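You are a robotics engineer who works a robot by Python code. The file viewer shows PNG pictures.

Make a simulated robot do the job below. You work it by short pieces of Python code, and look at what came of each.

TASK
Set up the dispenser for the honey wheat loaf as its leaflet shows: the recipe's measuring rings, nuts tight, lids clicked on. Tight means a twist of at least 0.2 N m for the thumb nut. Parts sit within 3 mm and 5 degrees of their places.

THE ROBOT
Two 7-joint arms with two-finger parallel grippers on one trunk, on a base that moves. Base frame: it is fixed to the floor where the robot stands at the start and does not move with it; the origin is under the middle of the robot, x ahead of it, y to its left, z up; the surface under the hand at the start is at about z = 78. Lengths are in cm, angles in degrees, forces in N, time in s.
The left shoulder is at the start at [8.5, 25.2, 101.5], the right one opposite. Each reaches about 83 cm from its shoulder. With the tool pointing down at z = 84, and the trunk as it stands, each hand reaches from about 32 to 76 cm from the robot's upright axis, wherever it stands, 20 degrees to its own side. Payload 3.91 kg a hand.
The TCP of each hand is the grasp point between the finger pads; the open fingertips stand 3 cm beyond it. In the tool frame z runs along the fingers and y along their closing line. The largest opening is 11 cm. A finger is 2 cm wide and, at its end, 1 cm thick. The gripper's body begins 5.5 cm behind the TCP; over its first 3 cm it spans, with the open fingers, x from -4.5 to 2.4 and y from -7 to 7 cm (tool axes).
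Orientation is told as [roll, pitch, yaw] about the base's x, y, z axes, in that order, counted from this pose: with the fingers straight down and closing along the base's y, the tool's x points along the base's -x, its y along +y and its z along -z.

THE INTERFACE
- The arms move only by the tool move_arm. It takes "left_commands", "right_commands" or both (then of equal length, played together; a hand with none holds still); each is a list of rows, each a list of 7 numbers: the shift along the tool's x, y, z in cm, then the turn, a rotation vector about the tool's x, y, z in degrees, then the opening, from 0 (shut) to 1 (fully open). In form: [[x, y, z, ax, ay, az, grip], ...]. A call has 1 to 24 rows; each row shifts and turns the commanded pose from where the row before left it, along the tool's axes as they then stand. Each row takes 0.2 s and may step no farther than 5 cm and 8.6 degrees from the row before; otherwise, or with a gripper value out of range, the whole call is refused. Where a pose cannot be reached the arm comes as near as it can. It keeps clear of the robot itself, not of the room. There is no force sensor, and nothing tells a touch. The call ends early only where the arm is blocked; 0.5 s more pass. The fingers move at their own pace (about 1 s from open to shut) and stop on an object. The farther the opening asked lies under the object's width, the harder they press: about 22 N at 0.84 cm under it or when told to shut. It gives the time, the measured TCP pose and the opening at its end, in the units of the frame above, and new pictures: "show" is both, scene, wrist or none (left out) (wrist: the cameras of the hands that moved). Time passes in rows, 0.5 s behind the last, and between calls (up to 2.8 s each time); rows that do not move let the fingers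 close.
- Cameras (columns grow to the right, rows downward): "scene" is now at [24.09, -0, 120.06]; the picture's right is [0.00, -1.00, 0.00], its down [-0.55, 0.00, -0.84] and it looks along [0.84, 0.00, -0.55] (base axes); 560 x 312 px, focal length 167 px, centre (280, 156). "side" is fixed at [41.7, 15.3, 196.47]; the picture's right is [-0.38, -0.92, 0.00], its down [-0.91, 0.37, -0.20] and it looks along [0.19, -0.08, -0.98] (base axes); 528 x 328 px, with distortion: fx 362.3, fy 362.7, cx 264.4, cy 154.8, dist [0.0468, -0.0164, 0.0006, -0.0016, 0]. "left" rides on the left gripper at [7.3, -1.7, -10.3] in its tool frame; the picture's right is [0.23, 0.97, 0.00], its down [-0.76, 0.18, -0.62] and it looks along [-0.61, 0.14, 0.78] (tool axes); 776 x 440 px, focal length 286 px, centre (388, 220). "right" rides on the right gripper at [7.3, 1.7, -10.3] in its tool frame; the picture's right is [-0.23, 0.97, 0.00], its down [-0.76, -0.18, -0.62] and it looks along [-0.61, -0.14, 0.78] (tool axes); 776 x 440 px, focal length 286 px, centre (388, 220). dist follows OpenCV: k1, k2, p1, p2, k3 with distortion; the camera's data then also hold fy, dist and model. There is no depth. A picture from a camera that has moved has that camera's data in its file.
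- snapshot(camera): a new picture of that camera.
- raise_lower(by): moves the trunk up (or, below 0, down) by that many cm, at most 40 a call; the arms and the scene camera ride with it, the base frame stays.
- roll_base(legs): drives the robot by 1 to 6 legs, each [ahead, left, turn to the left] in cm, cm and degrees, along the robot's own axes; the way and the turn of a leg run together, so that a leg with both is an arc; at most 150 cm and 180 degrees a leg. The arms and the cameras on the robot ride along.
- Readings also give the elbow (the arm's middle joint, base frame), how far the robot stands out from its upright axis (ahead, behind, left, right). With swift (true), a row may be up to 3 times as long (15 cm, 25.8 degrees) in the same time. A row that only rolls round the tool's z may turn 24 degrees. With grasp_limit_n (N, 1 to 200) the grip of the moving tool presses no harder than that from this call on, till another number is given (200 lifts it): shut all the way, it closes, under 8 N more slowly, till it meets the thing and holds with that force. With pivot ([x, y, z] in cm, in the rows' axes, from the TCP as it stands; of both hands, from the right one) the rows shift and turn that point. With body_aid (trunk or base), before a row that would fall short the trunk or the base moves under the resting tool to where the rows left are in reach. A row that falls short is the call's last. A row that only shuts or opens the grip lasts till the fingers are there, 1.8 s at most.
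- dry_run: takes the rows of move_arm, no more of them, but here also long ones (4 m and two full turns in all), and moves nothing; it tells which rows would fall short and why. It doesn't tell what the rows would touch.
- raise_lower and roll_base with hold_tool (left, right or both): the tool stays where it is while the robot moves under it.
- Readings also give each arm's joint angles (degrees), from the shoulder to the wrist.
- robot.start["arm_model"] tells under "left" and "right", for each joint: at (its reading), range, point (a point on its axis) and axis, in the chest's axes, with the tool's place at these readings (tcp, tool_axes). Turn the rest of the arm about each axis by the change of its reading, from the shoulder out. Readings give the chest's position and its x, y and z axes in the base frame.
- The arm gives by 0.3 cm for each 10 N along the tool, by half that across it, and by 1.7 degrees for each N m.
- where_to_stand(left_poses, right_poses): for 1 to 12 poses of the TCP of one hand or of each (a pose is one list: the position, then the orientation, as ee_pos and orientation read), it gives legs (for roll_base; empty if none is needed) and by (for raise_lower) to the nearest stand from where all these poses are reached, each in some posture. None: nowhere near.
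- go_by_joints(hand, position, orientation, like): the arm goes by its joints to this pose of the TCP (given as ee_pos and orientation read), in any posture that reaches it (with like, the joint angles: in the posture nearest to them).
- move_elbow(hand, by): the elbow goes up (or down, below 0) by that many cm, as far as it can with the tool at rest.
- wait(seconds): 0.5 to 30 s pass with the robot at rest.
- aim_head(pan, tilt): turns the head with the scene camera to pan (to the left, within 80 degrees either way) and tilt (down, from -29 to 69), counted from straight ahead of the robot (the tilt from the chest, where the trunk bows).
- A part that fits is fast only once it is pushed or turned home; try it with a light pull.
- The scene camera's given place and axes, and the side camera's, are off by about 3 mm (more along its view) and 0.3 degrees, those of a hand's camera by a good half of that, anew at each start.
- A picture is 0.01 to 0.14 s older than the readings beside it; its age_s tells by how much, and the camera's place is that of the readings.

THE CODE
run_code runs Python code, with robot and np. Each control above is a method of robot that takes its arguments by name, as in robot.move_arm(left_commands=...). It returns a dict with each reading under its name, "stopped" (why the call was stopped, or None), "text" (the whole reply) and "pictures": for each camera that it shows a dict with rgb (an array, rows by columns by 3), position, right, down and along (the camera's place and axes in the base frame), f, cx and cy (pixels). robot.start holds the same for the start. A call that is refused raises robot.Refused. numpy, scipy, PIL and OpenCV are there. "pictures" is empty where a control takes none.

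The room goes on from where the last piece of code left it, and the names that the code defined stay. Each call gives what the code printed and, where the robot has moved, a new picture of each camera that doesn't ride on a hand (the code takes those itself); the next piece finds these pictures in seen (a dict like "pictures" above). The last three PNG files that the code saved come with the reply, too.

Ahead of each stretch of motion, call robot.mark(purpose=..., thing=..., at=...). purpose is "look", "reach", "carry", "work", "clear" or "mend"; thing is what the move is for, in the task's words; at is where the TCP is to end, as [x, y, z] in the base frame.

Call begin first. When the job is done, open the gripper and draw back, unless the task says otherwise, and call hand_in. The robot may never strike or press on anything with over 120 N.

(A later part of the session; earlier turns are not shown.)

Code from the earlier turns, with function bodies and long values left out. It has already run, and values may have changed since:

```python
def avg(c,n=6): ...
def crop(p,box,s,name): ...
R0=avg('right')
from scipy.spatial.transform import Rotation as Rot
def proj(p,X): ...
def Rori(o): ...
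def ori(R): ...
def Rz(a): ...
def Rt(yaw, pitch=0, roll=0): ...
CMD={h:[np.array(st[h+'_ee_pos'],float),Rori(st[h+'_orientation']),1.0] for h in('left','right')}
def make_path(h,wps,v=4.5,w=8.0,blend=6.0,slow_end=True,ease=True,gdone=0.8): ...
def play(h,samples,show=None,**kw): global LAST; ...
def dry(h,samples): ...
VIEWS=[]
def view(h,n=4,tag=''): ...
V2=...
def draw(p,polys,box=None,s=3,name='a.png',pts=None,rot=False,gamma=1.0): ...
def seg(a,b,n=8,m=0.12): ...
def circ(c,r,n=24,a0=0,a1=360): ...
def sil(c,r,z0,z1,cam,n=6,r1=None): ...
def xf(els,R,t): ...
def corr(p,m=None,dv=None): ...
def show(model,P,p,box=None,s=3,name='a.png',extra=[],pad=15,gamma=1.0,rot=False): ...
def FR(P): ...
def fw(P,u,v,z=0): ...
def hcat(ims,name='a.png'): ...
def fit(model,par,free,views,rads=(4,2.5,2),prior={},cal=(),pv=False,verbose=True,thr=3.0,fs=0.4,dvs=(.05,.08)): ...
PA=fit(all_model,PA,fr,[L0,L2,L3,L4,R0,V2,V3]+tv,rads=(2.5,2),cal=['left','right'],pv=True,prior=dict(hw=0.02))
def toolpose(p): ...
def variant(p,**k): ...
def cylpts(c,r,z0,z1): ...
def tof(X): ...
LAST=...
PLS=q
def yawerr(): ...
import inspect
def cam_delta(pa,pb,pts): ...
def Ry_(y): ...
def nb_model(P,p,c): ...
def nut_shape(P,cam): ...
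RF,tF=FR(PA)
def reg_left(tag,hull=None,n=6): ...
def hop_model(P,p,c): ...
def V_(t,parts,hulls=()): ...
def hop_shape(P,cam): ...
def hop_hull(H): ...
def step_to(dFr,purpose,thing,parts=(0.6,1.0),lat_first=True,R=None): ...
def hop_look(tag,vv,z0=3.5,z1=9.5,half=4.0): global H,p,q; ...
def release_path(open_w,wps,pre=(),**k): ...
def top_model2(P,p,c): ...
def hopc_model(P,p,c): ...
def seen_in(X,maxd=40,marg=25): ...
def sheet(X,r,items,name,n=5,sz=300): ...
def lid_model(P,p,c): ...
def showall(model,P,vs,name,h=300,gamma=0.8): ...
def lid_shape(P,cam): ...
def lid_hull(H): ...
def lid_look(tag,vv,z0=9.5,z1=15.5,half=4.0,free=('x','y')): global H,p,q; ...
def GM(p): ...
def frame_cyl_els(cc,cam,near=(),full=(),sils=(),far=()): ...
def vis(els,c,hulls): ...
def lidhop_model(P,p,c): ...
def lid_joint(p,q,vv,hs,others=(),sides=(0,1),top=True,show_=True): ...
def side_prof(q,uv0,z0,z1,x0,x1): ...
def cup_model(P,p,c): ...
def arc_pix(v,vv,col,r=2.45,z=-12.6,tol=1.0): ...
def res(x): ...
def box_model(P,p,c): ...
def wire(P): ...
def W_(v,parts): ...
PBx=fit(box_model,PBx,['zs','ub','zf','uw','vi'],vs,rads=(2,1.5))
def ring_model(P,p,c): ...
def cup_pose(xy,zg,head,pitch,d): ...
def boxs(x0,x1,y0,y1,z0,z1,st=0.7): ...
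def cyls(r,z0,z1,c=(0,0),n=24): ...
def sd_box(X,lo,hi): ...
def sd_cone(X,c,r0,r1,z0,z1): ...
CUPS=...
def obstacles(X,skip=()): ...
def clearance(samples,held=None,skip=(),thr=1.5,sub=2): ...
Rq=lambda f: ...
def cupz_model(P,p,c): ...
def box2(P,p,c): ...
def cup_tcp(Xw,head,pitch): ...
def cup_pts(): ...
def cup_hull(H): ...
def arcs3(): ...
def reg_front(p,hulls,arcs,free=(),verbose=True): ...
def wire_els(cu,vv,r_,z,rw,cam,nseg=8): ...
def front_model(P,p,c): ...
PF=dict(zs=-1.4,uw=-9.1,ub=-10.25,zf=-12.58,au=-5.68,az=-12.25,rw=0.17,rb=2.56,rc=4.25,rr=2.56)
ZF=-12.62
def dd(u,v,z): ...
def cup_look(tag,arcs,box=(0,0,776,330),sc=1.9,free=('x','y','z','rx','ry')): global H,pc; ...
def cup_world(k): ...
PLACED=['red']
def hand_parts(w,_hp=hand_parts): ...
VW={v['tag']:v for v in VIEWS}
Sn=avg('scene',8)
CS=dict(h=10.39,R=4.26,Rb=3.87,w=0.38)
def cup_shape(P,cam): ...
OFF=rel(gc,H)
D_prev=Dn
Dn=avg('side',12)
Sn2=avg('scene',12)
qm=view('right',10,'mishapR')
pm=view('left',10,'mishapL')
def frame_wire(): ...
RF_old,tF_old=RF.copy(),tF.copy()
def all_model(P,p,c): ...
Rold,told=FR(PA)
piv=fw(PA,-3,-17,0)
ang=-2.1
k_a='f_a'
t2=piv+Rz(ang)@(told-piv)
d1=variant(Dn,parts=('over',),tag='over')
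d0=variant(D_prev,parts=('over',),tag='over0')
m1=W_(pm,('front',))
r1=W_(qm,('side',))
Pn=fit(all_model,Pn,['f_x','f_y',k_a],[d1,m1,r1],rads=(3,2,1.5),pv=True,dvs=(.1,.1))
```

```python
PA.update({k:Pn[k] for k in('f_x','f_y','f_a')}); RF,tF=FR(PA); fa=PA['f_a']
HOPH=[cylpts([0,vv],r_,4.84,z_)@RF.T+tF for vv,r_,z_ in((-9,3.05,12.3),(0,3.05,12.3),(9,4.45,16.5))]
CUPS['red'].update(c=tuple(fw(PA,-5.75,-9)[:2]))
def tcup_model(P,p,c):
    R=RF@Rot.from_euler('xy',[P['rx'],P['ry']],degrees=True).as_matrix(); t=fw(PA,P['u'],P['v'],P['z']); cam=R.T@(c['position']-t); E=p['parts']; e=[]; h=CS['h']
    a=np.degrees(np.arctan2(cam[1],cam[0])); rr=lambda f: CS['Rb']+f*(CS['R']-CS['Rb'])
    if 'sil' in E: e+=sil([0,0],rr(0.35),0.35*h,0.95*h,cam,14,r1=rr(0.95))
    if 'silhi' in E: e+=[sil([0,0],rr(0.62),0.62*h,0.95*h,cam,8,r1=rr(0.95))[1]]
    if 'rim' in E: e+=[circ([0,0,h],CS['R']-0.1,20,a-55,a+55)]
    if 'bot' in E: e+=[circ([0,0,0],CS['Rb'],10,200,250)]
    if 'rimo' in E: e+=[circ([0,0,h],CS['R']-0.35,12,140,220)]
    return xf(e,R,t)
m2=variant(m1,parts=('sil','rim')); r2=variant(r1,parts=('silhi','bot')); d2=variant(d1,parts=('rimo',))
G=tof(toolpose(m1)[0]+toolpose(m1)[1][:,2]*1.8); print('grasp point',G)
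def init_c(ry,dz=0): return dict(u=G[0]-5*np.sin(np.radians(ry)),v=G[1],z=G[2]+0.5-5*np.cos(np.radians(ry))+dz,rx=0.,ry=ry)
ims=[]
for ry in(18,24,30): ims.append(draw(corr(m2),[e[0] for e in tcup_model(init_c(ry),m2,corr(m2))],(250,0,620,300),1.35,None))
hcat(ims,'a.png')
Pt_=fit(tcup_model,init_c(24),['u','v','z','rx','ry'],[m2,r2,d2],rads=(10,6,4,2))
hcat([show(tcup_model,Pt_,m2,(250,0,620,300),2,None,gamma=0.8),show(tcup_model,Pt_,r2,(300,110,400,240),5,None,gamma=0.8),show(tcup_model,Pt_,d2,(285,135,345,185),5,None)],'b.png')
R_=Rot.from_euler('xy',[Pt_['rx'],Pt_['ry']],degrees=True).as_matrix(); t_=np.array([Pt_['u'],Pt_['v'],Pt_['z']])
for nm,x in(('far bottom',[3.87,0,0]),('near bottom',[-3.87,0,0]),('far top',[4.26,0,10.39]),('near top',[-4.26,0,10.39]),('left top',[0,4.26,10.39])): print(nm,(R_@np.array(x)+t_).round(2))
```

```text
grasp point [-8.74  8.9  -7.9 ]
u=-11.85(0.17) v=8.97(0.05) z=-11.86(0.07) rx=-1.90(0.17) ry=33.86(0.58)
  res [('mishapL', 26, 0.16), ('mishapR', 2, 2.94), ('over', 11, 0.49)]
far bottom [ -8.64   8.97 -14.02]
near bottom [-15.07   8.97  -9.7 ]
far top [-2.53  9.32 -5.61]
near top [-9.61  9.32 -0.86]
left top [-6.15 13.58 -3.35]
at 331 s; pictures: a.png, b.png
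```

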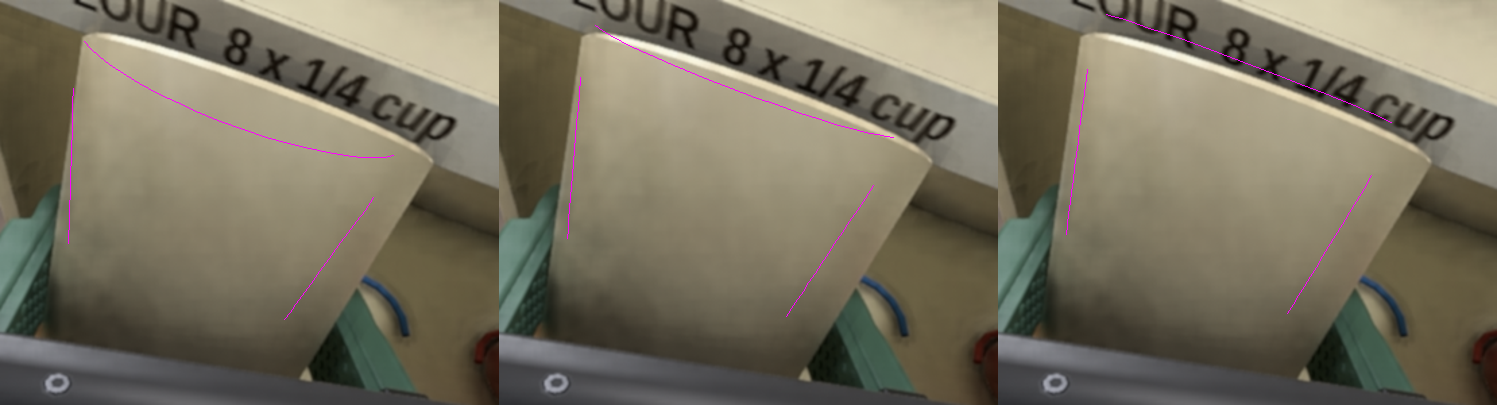

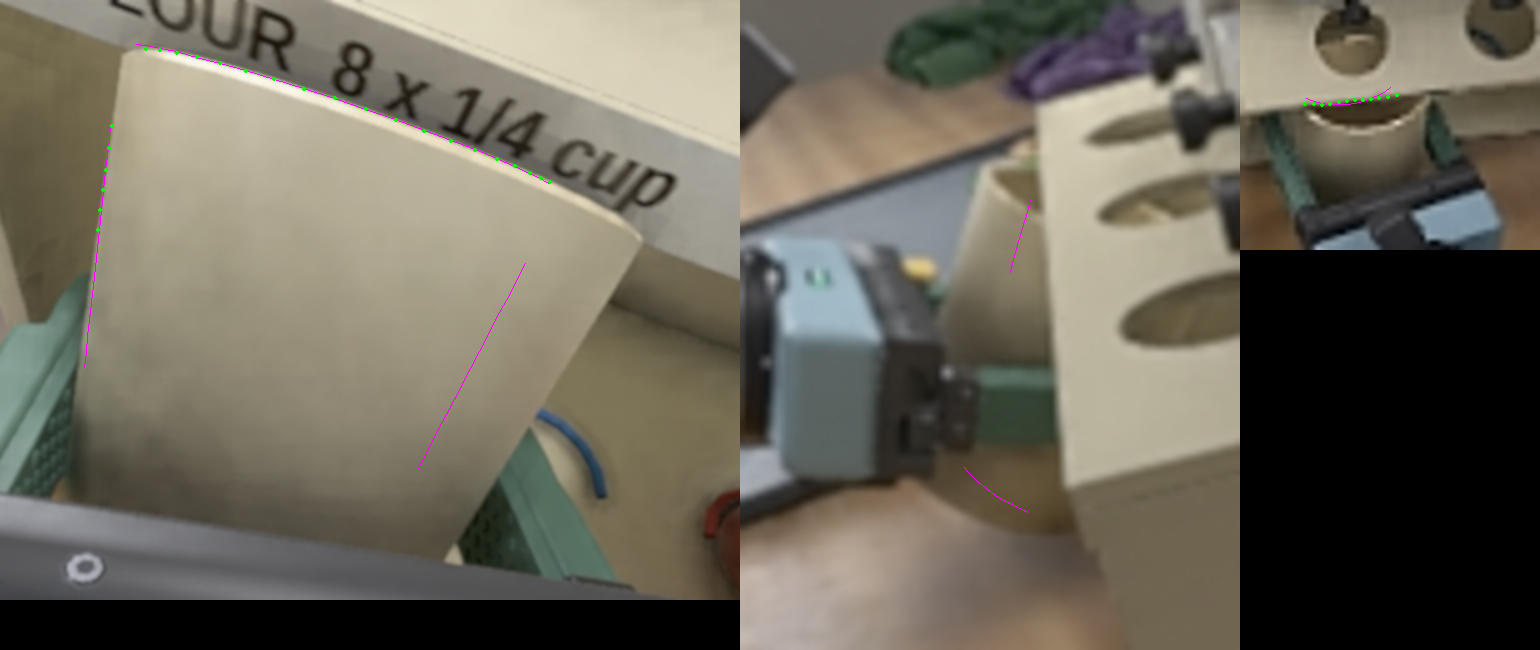

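```python
from scipy.optimize import least_squares
# coarse fit from hand-picked silhouette points (left camera) plus overhead and side rim points
cL,cR,cD=corr(m2),corr(r2),corr(d2)
ptsL=np.array([[123,58],[100,230],[78,400],[642,238],[560,380],[450,552]])/2+[250,0]
rimL=np.array([[160,47],[300,85],[420,128],[520,170],[610,215]])/2+[250,0]
ptsR=np.array([[985-740,165],[945-740,290]])/5+[300,110]; botR=np.array([[925-740,485],[985-740,522],[1040-740,533]])/5+[300,110]
rimD=np.array([[1360-1240,128],[1320-1240,118],[1405-1240,117]])/5+[285,135]
def pd(uv,poly):
    A,B=poly[:-1],poly[1:]; d=B-A; out=[]
    for x in uv: t=np.clip(((x-A)*d).sum(1)/(d*d).sum(1),0,1); out.append(np.linalg.norm(A+d*t[:,None]-x,axis=1).min())
    return np.array(out)
def res(x):
    R=RF@Rot.from_euler('xy',x[3:5],degrees=True).as_matrix(); t=fw(PA,*x[:3]); h=CS['h']; W=lambda X: X@R.T+t
    sl=lambda c:[proj(c,W(e[0])) for e in sil([0,0],CS['Rb'],0,h,R.T@(c['position']-t),8,r1=CS['R'])]
    a,b=sl(cL); out=[np.minimum(pd(ptsL,a),pd(ptsL,b))]
    out+=[pd(rimL,proj(cL,W(circ([0,0,h],CS['R']-.1,40,100,260)[0])))]
    a,b=sl(cR); out+=[2*np.minimum(pd(ptsR,a),pd(ptsR,b)),2*pd(botR,proj(cR,W(circ([0,0,0],CS['Rb'],40,150,330)[0])))]
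    out+=[2*pd(rimD,proj(cD,W(circ([0,0,h],CS['R']-.15,40,100,260)[0])))]
    return np.concatenate(out)
r=least_squares(res,[-13.3,8.9,-11.5,0,27]); print(r.x.round(2),r.fun.round(1))
Pt_=dict(zip(('u','v','z','rx','ry'),r.x))
hcat([show(tcup_model,Pt_,m2,(250,0,620,300),2,None,gamma=0.8),show(tcup_model,Pt_,r2,(300,110,400,240),5,None,gamma=0.8),show(tcup_model,Pt_,d2,(285,135,345,185),5,None)],'b.png')
R_=Rot.from_euler('xy',[Pt_['rx'],Pt_['ry']],degrees=True).as_matrix(); t_=np.array([Pt_['u'],Pt_['v'],Pt_['z']])
for nm,x in(('far bottom',[3.87,0,0]),('near bottom',[-3.87,0,0]),('far top',[4.26,0,10.39]),('near top',[-4.26,0,10.39]),('left top',[0,4.26,10.39])): print(nm,(R_@np.array(x)+t_).round(2))
Pt0,Rt0=toolpose(m1)
for hh in(0,3,4,5,6): print('axis at',hh,'in tool',(Rt0.T@(fw(PA,*(R_@[0,0,hh]+t_))-Pt0)).round(2))
print('near bottom in tool',(Rt0.T@(fw(PA,*(R_@[-3.87,0,0]+t_))-Pt0)).round(2))
```

```text
[-11.73   8.29 -10.88  -1.09  21.93] [22.2  1.   8.7 24.5  0.3  8.6 10.7  0.3  0.2  4.3 14.1 17.5  5.  13.3 11.1  9.7  3.8  2.3  2.9]
far bottom [ -8.14   8.29 -12.33]
near bottom [-15.32   8.29  -9.44]
far top [-3.9   8.49 -2.84]
near top [-11.8    8.49   0.34]
left top [-7.88 12.75 -1.32]
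axis at 0 in tool [-3.93  0.04  0.12]
axis at 3 in tool [-0.93  0.16  0.08]
axis at 4 in tool [0.07 0.2  0.07]
axis at 5 in tool [1.07 0.24 0.06]
axis at 6 in tool [2.07 0.28 0.04]
near bottom in tool [-3.94 -0.73 -3.67]
at 331 s; pictures: b.png
```

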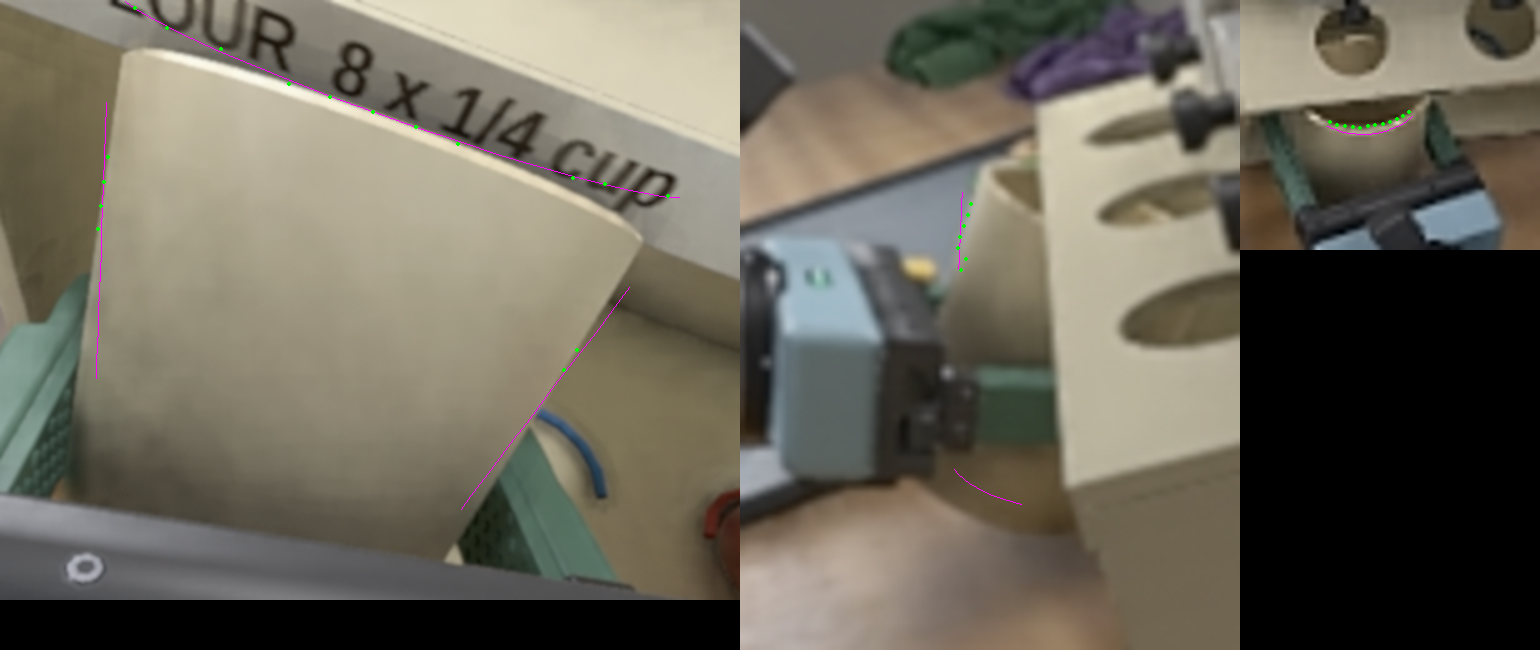

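```python
def res(x):
    R=RF@Rot.from_euler('xy',x[3:5],degrees=True).as_matrix(); t=fw(PA,*x[:3]); h=CS['h']; W=lambda X: X@R.T+t
    def sl(c):
        out=[]
        for e in sil([0,0],CS['Rb'],0,h,R.T@(c['position']-t),8,r1=CS['R']):
            uv=proj(c,W(e[0])); d=uv[-1]-uv[0]; out.append(np.array([uv[0]-d,uv[-1]+d]))
        return out
    a,b=sl(cL); out=[np.minimum(pd(ptsL,a),pd(ptsL,b))]
    out+=[pd(rimL,proj(cL,W(circ([0,0,h],CS['R']-.1,40,100,260)[0])))]
    a,b=sl(cR); out+=[2*np.minimum(pd(ptsR,a),pd(ptsR,b)),1*pd(botR,proj(cR,W(circ([0,0,0],CS['Rb'],40,150,330)[0])))]
    out+=[2*pd(rimD,proj(cD,W(circ([0,0,h],CS['R']-.15,40,100,260)[0])))]
    return np.concatenate(out)
r=least_squares(res,[-13.3,8.9,-11.5,0,27],loss='soft_l1'); print(r.x.round(2),r.fun.round(1))
Pt_=dict(zip(('u','v','z','rx','ry'),r.x))
hcat([show(tcup_model,Pt_,m2,(250,0,620,300),2,None,gamma=0.8),show(tcup_model,Pt_,r2,(300,110,400,240),5,None,gamma=0.8),show(tcup_model,Pt_,d2,(285,135,345,185),5,None)],'b.png')
R_=Rot.from_euler('xy',[Pt_['rx'],Pt_['ry']],degrees=True).as_matrix(); t_=np.array([Pt_['u'],Pt_['v'],Pt_['z']])
for nm,x in(('far bottom',[3.87,0,0]),('near bottom',[-3.87,0,0]),('far top',[4.26,0,10.39]),('near top',[-4.26,0,10.39]),('left top',[0,4.26,10.39])): print(nm,(R_@np.array(x)+t_).round(2))
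for hh in(0,3,4,5,6): print('axis at',hh,'in tool',(Rt0.T@(fw(PA,*(R_@[0,0,hh]+t_))-Pt0)).round(2))
print('near bottom in tool',(Rt0.T@(fw(PA,*(R_@[-3.87,0,0]+t_))-Pt0)).round(2))
```

```text
[-13.81   8.43 -10.88  -0.18  35.85] [1.1 0.4 2.2 1.6 1.2 0.1 0.6 0.4 0.2 0.5 1.2 0.3 0.7 0.2 0.4 0.2 0.2 0.6 0.1]
far bottom [-10.68   8.43 -13.15]
near bottom [-16.95   8.43  -8.61]
far top [-4.28  8.46 -4.95]
near top [-11.18   8.46   0.04]
left top [-7.74 12.72 -2.47]
axis at 0 in tool [-4.7  -0.53 -1.74]
axis at 3 in tool [-1.79 -0.22 -1.07]
axis at 4 in tool [-0.82 -0.12 -0.85]
axis at 5 in tool [ 0.15 -0.02 -0.63]
axis at 6 in tool [ 1.12  0.08 -0.41]
near bottom in tool [-3.79 -1.22 -5.43]
at 331 s; pictures: b.png
```

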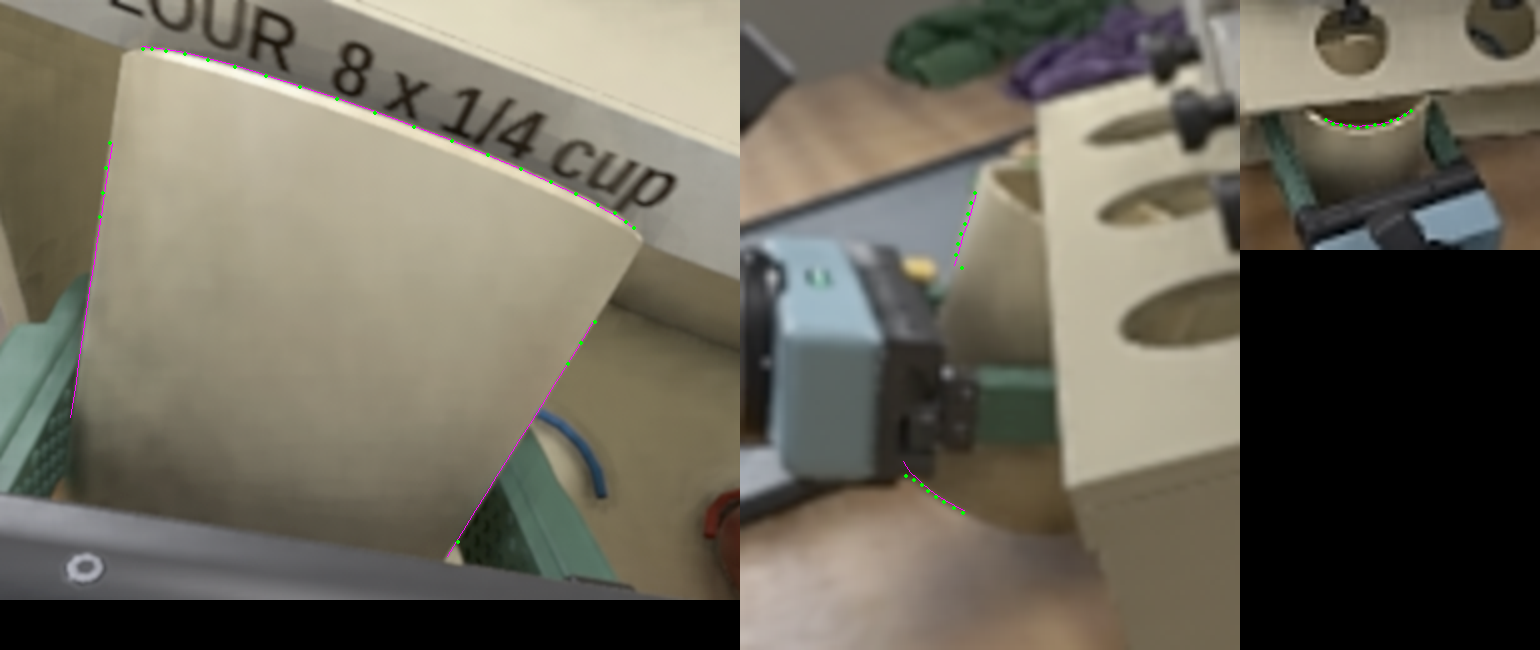

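```python
VW={v['tag']:v for v in VIEWS}
def gauge_model(P,p,c):
    R,t=p['FR']; cam=R.T@(c['position']-t); E=p['parts']; e=[]
    if 'strip' in E: e+=[seg([-9.32,a,P['zs']],[-9.32,b,P['zs']],int(2*(b-a)),0.01) for a,b in E['strip']]
    if 'stop' in E: e+=[seg([-9.32,a,0],[-9.32,b,0],int(2*(b-a)),0.01) for a,b in E['stop']]
    if 'edge' in E: e+=[seg([P['ub'],a,P['zf']],[P['ub'],b,P['zf']],int(2*(b-a)),0.01) for a,b in E['edge']]
    if 'foot' in E: e+=[seg([P['ub'],a,P['zb']],[P['ub'],b,P['zb']],int(2*(b-a)),0.01) for a,b in E['foot']]
    for s,a,b in E.get('wall',()): e+=[seg([P['uw'],s*16,a],[P['uw'],s*16,b],int(2*(b-a)),0.01)]
    for vv,k,sl in E.get('wire',()): e+=wire_els(P['au'],vv,P[k],P['az'],0.17,cam)[sl]
    if 'cup' in E:
        cc=[P['cu'],P['cv']]; a=np.degrees(np.arctan2(cam[1]-cc[1],cam[0]-cc[0]))
        e+=[circ([*cc,P['cz']+3.49],2.80,30,a+100,a+260),circ([*cc,P['cz']],2.16,16,a-50,a+50)]+sil(cc,2.16+0.15*0.64,P['cz']+0.15*3.49,P['cz']+0.85*3.49,cam,8,r1=2.16+0.85*0.64)
    return xf(e,R,t)
FO=(RF_old,tF_old); FN=(RF,tF); AL=slice(None)
def G_(v,FRm,**parts):
    x=W_(v,parts); x['FR']=FRm; x['dv']=np.array(x.get('dv',np.zeros(6))).copy(); return x
vs=[G_(VW['frontCreamC'],FO,strip=[(-8,6)],stop=[(-7,2.5)],edge=[(-15.5,-1)],wall=[(-1,-12,-8)],cup=1),
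    G_(m1,FN,strip=[(-4,3.5),(13.3,15)],stop=[(-4,12)],edge=[(-15.5,-9)],wall=[(1,-9,-2),(-1,-12,-10)],wire=[(0,'rb',slice(0,8))],cup=1),
    G_(VW['relRedC'],FO,strip=[(-15.8,-3)],stop=[(-15.8,-10)],edge=[(-1,8)],wall=[(-1,-11,-2)],wire=[(0,'rb',AL),(9,'rc',AL)],cup=1),
    G_(VW['hovRedC'],FO,strip=[(-15.8,-3)],stop=[(-15.8,-10)],edge=[(-1,8)],wall=[(-1,-11,-2)],wire=[(0,'rb',AL),(9,'rc',AL)]),
    G_(VW['preRedC'],FO,strip=[(12,15.8)],stop=[(13,15.8)],edge=[(-3,13)],wall=[(1,-12,-2)],wire=[(0,'rb',AL),(9,'rc',AL)]),
    G_(V2,FO,strip=[(-15.8,15.8)],stop=[(-15.8,15.8)],wall=[(1,-5,-2),(-1,-10,-2)],wire=[(-9,'rr',AL),(0,'rb',AL)]),
    G_(R0,FO,strip=[(-15.8,15.8)],stop=[(-15.8,15.8)],edge=[(-15.5,15.5)],wall=[(1,-12,-2),(-1,-12,-2)]),
    G_(VW['frame0'],FO,strip=[(-2,15.8)],stop=[(-2,15.8)],edge=[(-4,15.5)],wall=[(1,-12,-2)])]
PG=dict(PF,zb=-13.58,cu=-5.75,cv=-9.0,cz=-12.5)
PG=fit(gauge_model,PG,['zf','ub','az','cu','cv','cz','zs'],vs,rads=(3,2,1.5),pv=True,dvs=(.1,.12))
hcat([show(gauge_model,PG,vs[0],(480,130,776,310),2.6,None,gamma=0.8),show(gauge_model,PG,vs[1],(500,190,776,410),2.6,None,gamma=0.8)],'a.png')
hcat([crop(VW['frontCreamC'],(500,190,730,300),6.5,'b.png')],'b.png')
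```

```text
zf=-12.58(0.04) ub=-10.25(0.02) az=-12.17(0.01) cu=-5.77(0.02) cv=-9.11(0.02) cz=-12.38(0.02) zs=-1.37(0.00)
  res [('frontCreamC', 126, 0.18), ('mishapL', 88, 0.17), ('relRedC', 171, 0.37), ('hovRedC', 113, 0.3), ('preRedC', 138, 0.17), ('strip', 213, 0.12), ('R0', 218, 0.13), ('frame0', 120, 0.12)]
  dv [[-0.18, -0.11, -0.25, -0.14, -0.12, 0.02], [-0.09, -0.06, -0.04, 0.01, 0.05, -0.05], [-0.01, 0.08, -0.09, 0.2, 0.1, -0.01], [-0.22, -0.06, -0.0, -0.1, -0.0, -0.08], [-0.18, -0.01, -0.11, -0.03, 0.05, -0.05], [0.01, -0.08, -0.12, -0.06, -0.01, 0.02], [0.0, -0.0, 0.01, -0.05, -0.0, 0.01], [-0.03, 0.1, -0.03, 0.01, -0.07, 0.06]]
at 331 s; pictures: a.png, b.png
```

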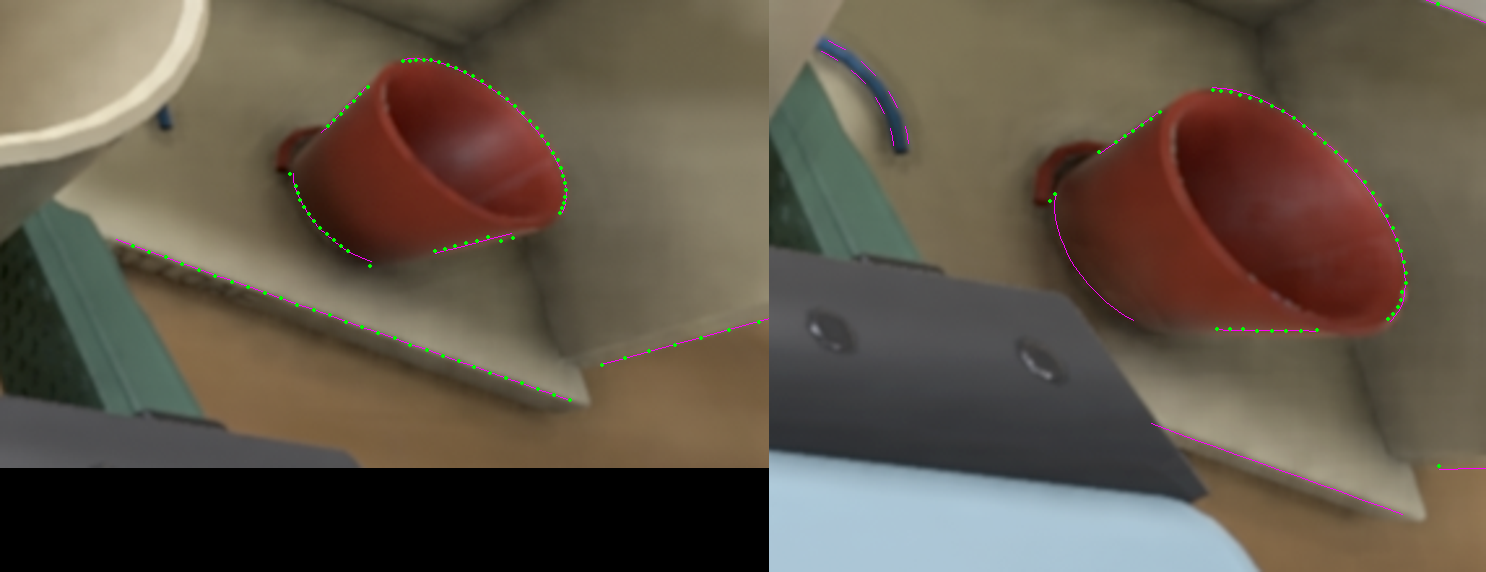

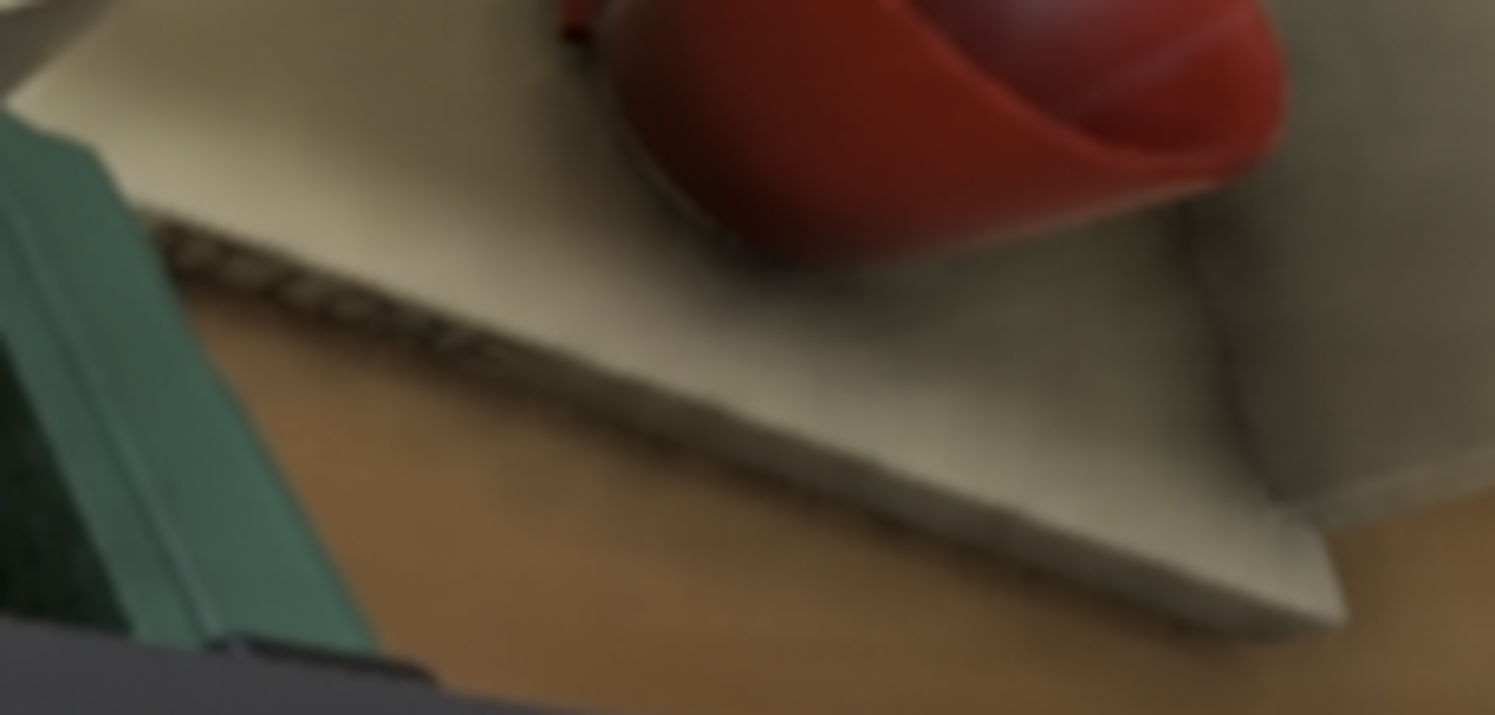

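```python
import inspect
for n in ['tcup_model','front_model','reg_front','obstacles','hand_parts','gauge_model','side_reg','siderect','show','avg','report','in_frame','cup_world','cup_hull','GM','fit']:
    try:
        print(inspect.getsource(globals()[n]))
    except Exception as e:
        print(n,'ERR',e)
print(PF,PG,CS,CUPS,PLACED,ZF,OFF)
from PIL import Image
for c,f in (('left','a.png'),('right','b.png'),('scene','c.png')):
    p=avg(c,6); im=Image.fromarray(np.clip(p['rgb'],0,255).astype(np.uint8)); im=im.resize((im.width*2,im.height*2),Image.LANCZOS); im.save(f)
```

```text
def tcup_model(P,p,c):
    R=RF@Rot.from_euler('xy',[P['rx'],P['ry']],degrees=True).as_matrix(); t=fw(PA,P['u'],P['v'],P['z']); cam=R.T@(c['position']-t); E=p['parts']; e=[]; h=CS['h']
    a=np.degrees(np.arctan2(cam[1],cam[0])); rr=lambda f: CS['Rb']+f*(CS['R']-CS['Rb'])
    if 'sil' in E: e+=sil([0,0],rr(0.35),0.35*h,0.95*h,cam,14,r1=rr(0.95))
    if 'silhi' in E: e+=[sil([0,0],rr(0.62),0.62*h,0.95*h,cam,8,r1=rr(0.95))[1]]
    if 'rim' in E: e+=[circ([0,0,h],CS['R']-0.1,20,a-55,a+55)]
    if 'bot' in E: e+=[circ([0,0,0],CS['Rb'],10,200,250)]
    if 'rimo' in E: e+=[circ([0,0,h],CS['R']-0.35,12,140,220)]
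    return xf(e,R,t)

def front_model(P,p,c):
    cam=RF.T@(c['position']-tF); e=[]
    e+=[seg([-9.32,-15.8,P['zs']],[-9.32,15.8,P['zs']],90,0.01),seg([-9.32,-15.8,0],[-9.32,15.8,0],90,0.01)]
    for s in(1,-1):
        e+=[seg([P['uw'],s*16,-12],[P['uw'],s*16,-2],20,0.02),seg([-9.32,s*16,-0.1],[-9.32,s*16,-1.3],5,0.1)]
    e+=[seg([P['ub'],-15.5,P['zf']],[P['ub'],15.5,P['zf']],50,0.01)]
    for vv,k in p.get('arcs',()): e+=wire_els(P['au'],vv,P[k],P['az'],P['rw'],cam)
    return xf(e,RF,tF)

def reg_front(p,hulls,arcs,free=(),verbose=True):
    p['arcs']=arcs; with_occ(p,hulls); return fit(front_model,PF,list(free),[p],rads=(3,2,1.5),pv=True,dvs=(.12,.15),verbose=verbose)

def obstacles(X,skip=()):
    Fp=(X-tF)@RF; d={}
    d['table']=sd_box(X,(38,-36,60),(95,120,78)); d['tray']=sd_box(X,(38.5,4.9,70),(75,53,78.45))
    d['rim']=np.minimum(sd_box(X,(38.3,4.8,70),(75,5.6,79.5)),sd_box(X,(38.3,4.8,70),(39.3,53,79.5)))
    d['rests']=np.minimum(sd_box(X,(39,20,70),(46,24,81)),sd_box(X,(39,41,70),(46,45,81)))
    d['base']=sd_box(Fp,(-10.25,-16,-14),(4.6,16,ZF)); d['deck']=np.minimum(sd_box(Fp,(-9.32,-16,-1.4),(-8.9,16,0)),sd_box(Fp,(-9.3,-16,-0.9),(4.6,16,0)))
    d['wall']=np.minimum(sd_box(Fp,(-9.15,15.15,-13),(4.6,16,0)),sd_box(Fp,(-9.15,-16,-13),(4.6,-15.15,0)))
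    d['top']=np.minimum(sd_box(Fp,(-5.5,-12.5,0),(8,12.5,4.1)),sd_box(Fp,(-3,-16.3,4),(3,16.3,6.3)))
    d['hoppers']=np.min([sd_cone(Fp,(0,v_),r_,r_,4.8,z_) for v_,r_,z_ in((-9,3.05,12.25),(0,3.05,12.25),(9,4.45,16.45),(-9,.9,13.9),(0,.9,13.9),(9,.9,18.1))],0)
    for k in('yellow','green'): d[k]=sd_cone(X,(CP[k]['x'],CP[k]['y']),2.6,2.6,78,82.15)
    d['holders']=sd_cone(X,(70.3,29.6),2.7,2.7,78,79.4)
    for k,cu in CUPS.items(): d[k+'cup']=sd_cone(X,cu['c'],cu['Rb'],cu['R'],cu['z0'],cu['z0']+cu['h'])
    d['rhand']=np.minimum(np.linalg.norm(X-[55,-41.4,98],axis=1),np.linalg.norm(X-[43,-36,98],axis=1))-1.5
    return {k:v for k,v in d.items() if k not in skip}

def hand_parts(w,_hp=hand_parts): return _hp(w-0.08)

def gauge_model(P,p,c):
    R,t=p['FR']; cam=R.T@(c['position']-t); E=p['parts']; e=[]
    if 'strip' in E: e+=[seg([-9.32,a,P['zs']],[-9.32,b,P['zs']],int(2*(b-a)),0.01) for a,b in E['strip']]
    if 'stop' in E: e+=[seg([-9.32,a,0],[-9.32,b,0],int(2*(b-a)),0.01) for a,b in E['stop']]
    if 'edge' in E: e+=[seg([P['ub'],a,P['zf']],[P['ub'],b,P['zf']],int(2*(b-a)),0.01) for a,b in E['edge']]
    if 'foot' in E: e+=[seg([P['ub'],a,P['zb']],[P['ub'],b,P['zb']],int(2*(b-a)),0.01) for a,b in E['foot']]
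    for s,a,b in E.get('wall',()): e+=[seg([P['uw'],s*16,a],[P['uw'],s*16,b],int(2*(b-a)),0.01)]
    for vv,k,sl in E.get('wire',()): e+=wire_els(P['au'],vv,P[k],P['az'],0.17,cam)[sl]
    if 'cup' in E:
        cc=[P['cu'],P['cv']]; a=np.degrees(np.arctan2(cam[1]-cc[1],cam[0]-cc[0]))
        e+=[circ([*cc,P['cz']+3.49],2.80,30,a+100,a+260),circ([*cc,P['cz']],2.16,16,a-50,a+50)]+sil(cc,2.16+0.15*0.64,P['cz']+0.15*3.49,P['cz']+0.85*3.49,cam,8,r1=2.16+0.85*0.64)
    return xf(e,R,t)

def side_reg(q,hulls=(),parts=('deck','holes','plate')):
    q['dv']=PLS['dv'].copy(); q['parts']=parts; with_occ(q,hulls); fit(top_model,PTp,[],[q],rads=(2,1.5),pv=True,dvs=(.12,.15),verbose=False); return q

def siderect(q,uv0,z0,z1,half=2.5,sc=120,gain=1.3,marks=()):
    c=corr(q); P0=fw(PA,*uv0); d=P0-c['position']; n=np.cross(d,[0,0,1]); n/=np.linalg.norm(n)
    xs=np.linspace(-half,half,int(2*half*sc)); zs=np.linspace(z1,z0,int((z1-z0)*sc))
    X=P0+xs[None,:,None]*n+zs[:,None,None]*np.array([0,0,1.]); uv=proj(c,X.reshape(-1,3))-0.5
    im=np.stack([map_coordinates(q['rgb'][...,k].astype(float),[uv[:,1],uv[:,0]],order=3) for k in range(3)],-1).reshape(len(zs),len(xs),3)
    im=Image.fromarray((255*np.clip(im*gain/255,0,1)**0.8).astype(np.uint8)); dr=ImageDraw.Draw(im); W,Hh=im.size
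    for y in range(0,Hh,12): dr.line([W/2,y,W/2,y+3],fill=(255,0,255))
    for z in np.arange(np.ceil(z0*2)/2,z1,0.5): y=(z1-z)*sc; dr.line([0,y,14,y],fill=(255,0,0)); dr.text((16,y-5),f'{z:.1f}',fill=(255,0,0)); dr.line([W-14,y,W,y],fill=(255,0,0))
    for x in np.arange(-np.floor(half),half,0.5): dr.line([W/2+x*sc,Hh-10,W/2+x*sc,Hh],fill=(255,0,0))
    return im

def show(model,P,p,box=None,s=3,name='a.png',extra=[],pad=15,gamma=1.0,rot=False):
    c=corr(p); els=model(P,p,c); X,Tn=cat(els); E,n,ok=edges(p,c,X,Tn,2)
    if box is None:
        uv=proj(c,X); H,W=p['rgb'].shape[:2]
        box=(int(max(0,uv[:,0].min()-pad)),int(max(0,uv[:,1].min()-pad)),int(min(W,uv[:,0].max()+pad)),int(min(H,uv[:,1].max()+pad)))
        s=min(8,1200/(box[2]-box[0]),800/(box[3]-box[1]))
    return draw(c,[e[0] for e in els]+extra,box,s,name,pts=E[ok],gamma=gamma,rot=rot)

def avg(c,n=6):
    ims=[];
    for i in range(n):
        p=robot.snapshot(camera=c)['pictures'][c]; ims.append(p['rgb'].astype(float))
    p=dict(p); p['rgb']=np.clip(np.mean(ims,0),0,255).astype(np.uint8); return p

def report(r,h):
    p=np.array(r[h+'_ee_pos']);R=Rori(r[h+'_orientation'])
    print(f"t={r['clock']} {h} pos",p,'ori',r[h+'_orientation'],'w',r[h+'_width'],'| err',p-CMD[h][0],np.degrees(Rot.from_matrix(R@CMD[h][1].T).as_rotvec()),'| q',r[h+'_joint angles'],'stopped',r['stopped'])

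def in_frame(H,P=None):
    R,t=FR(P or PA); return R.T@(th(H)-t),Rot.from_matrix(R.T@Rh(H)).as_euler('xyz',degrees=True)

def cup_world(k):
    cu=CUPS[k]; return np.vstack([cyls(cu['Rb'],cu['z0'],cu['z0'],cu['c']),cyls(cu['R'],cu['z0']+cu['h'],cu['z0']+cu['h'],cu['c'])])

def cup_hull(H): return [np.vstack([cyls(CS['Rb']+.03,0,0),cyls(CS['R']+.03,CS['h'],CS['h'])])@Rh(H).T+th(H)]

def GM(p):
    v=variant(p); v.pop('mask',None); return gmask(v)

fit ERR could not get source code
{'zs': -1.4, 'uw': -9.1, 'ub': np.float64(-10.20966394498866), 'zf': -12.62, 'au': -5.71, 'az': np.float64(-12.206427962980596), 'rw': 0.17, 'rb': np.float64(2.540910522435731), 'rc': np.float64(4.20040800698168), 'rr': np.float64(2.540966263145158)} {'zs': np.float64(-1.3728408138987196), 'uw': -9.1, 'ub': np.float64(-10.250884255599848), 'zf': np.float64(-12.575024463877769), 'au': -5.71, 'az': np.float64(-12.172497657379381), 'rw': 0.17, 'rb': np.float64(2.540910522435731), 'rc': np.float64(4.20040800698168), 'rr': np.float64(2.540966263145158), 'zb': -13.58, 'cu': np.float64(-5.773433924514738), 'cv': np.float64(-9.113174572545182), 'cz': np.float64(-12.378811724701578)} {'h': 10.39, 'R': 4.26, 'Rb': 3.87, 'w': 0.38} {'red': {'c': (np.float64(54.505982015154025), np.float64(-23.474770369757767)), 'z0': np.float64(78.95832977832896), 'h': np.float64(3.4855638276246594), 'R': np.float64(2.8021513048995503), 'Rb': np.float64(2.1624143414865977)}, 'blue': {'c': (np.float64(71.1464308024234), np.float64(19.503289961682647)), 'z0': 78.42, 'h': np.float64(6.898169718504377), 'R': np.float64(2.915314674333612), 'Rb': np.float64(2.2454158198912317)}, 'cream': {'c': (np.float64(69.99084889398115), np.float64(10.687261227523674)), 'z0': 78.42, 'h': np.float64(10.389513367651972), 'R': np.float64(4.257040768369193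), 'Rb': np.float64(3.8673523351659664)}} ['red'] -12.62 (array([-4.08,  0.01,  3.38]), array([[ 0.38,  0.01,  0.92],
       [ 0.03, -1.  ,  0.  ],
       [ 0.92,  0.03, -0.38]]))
at 331 s; pictures: a.png, b.png, c.png
```

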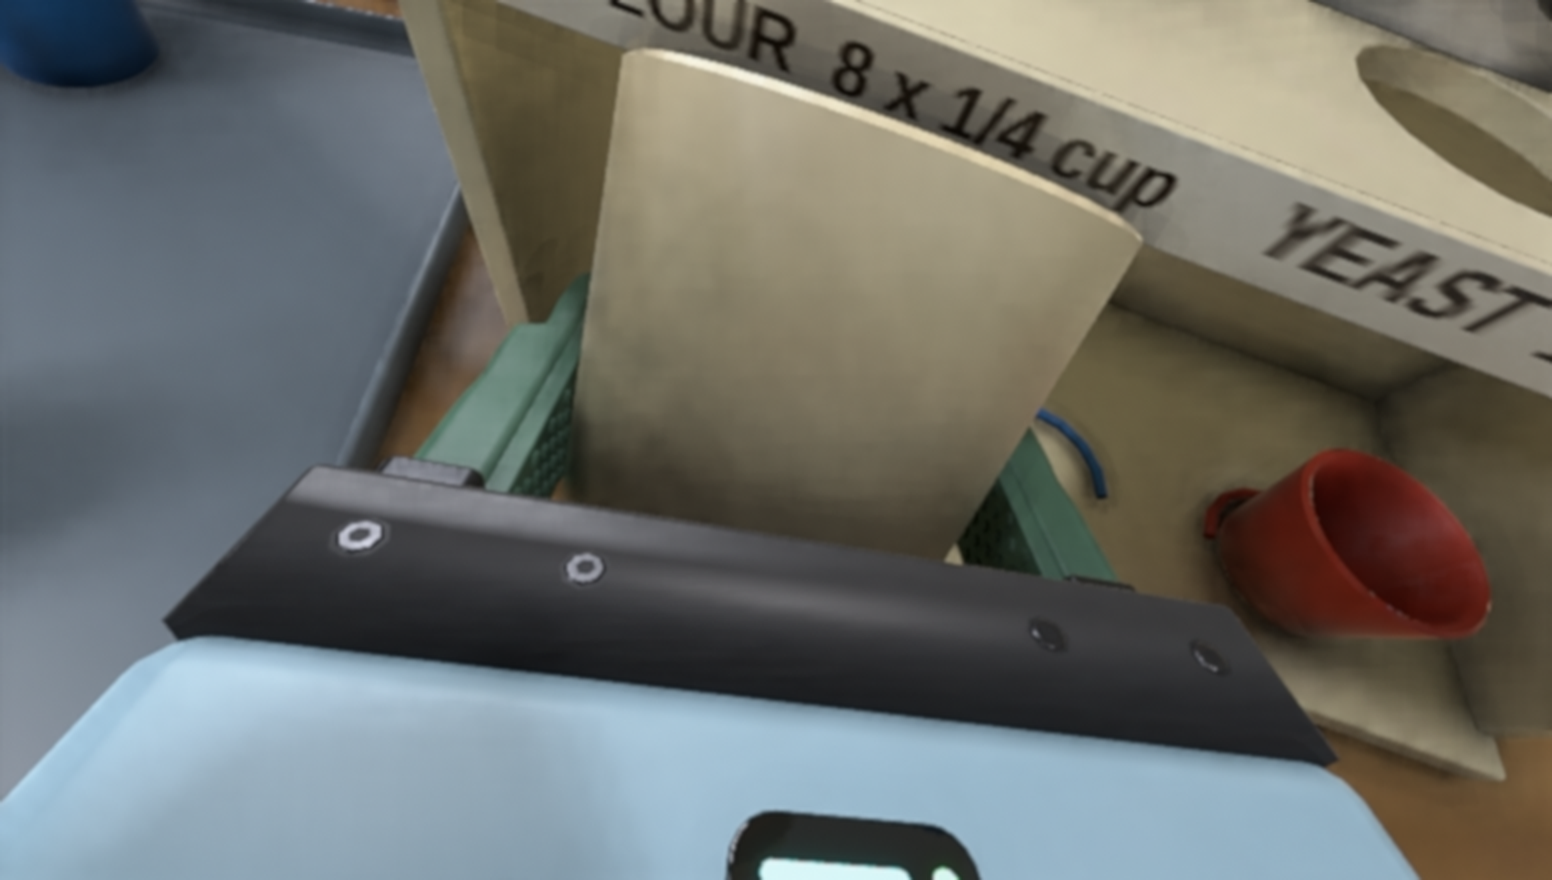

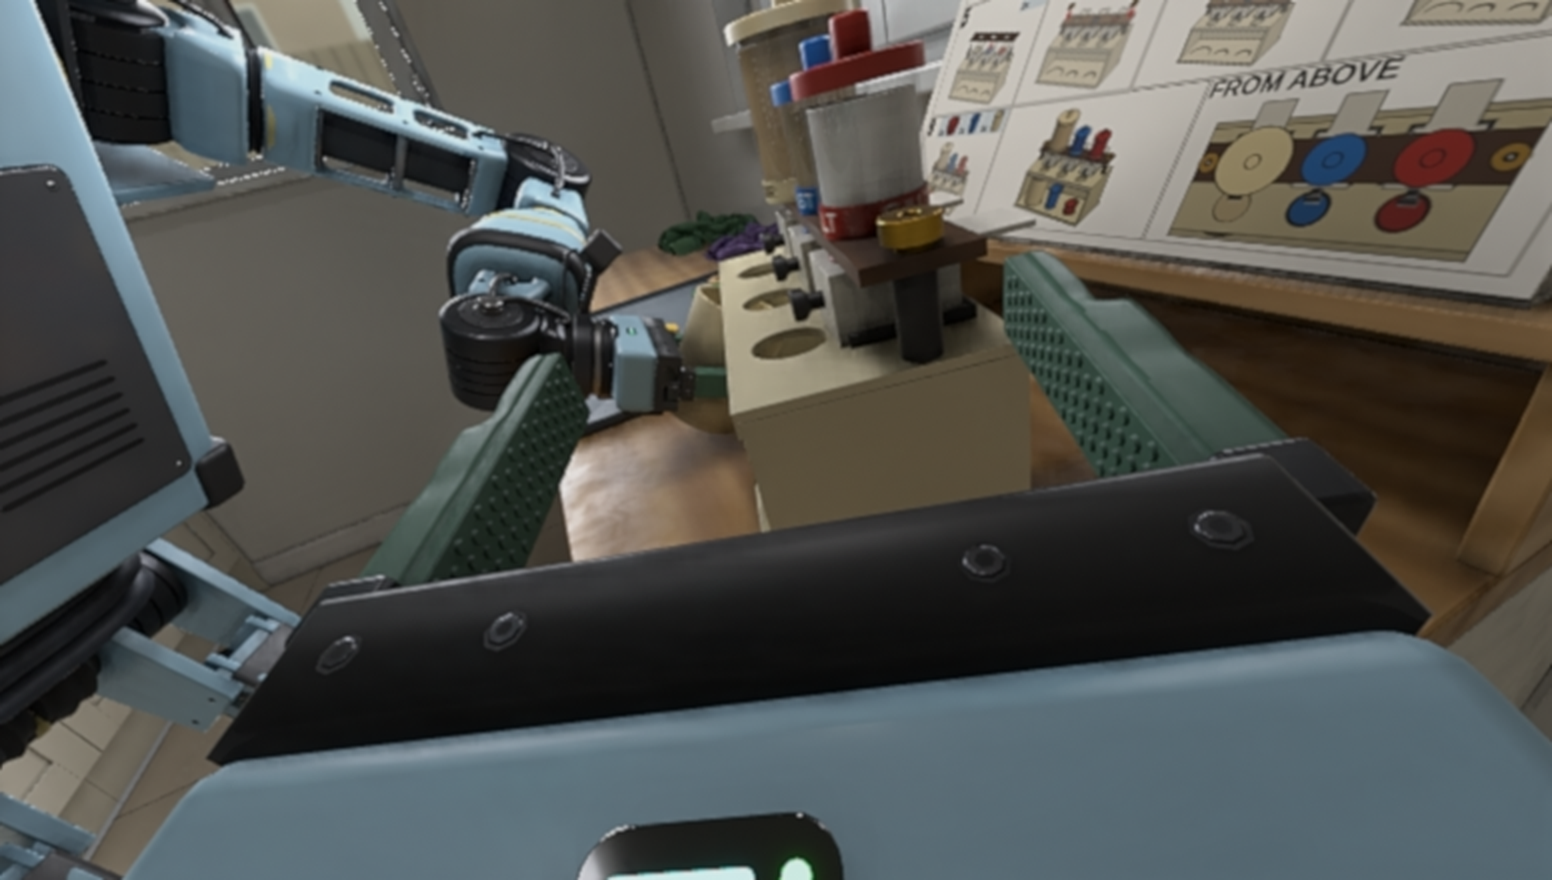

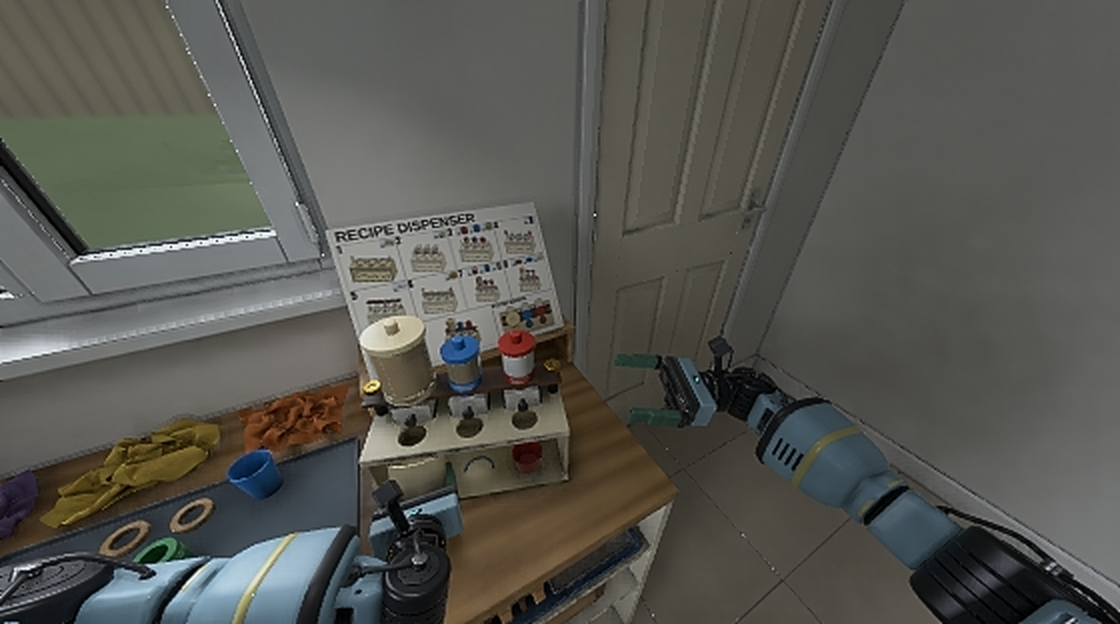

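```python
ZF=-12.38; PF['zf']=-12.4; PF['ub']=-10.25; PF['az']=-12.19
CUPS['red']['z0']=PA['f_z']+ZF
Rc=RF@Rot.from_euler('xy',[Pt_['rx'],Pt_['ry']],degrees=True).as_matrix(); tc=fw(PA,Pt_['u'],Pt_['v'],Pt_['z'])
E0=tc+Rc@np.array([CS['Rb'],0,0]); Pm=np.array(LAST['left_ee_pos']); Rm=Rori(LAST['left_orientation'])
print('edge',tof(E0),'meas',Pm,ori(Rm),'cmd',CMD['left'][0],ori(CMD['left'][1]))
et=Rm.T@(E0-Pm); print('edge in tool',et)
HD=-3.5
def edge_pose(Ew,pitch): R=Rt(HD,pitch,180); return Ew-R@et,R,None
E1=fw(PA,-11.35,tof(E0)[1]-0.1,tof(E0)[2]+0.05)
w1=edge_pose(E1,68); w2=edge_pose(E1,77)
print(w1[0],w2[0],tof(w1[0]),tof(w2[0]))
s=make_path('left',[w1,w2],v=1.2,w=3.5,blend=0.3)
dry('left',s)
clearance(s,held=dict(w=7.97,pts=np.zeros((1,3))),skip=('creamcup',),thr=2.5)
# regrip pose
cw=fw(PA,-15.25,8.4)[:2]; Pg,Rg=cup_pose(cw,78+4.6,-5,68,1.8); print(cw,Pg)
s2=make_path('left',[w1,w2,(Pg,Rg,8.7/11)],v=1.5,w=3.5,blend=0.3); dry('left',s2)
```

```text
edge [-10.68   8.43 -13.15] meas [55.13 -5.44 84.21] [ -3.   67.6 172.9] cmd [55.91 -5.78 84.36] [  0.   68.  176.5]
edge in tool [-5.54  0.08  1.71]
[54.43 -5.22 84.26] [53.52 -5.17 84.27] [-10.89   8.51  -7.32] [-11.78   8.31  -7.31]
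6 rows; every row is in reach
[((1.14, 1), ('finger', 'wall'))]
[50.21 -4.12] [48.54 -3.98 83.27]
9 rows; every row is in reach
at 331 s; pictures: scene, side
```

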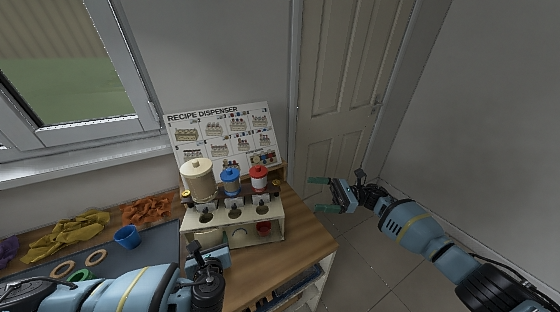

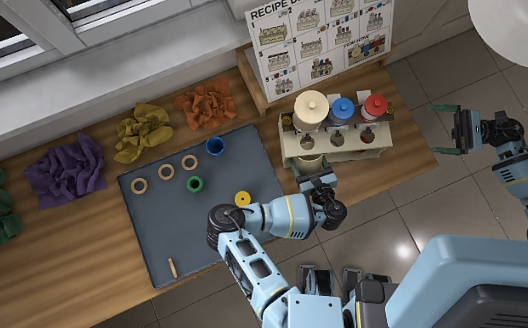

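```python
s=make_path('left',[w1,w2],v=1.0,w=3.0,blend=0.3)
robot.mark(purpose='mend',thing='cream cup',at=s[-1][0].round(1).tolist()); play('left',s)
pl=view('left',8,'mend1'); pr=view('right',8,'mend1r')
for p,f in ((pl,'a.png'),(pr,'b.png')):
    im=Image.fromarray(p['rgb']); 
    if f=='b.png': im=im.crop((260,90,440,270)).resize((1080,1080),Image.LANCZOS)
    else: im=im.resize((im.width*2,im.height*2),Image.LANCZOS)
    im.save(f)
print(LAST['left_elbow'])
```

```text
t=332.4 left pos [53.56 -5.01 84.22] ori [0.4, 77.1, 176.4] w 7.96 | err [ 0.04  0.16 -0.05] [-0.1  -0.09 -0.49] | q [71.3, 40.2, -100.5, 117.3, -28.9, -104.9, -70.0] stopped None
[44.51, 23.53, 98.94]
at 332 s; pictures: scene, side, a.png, b.png
```

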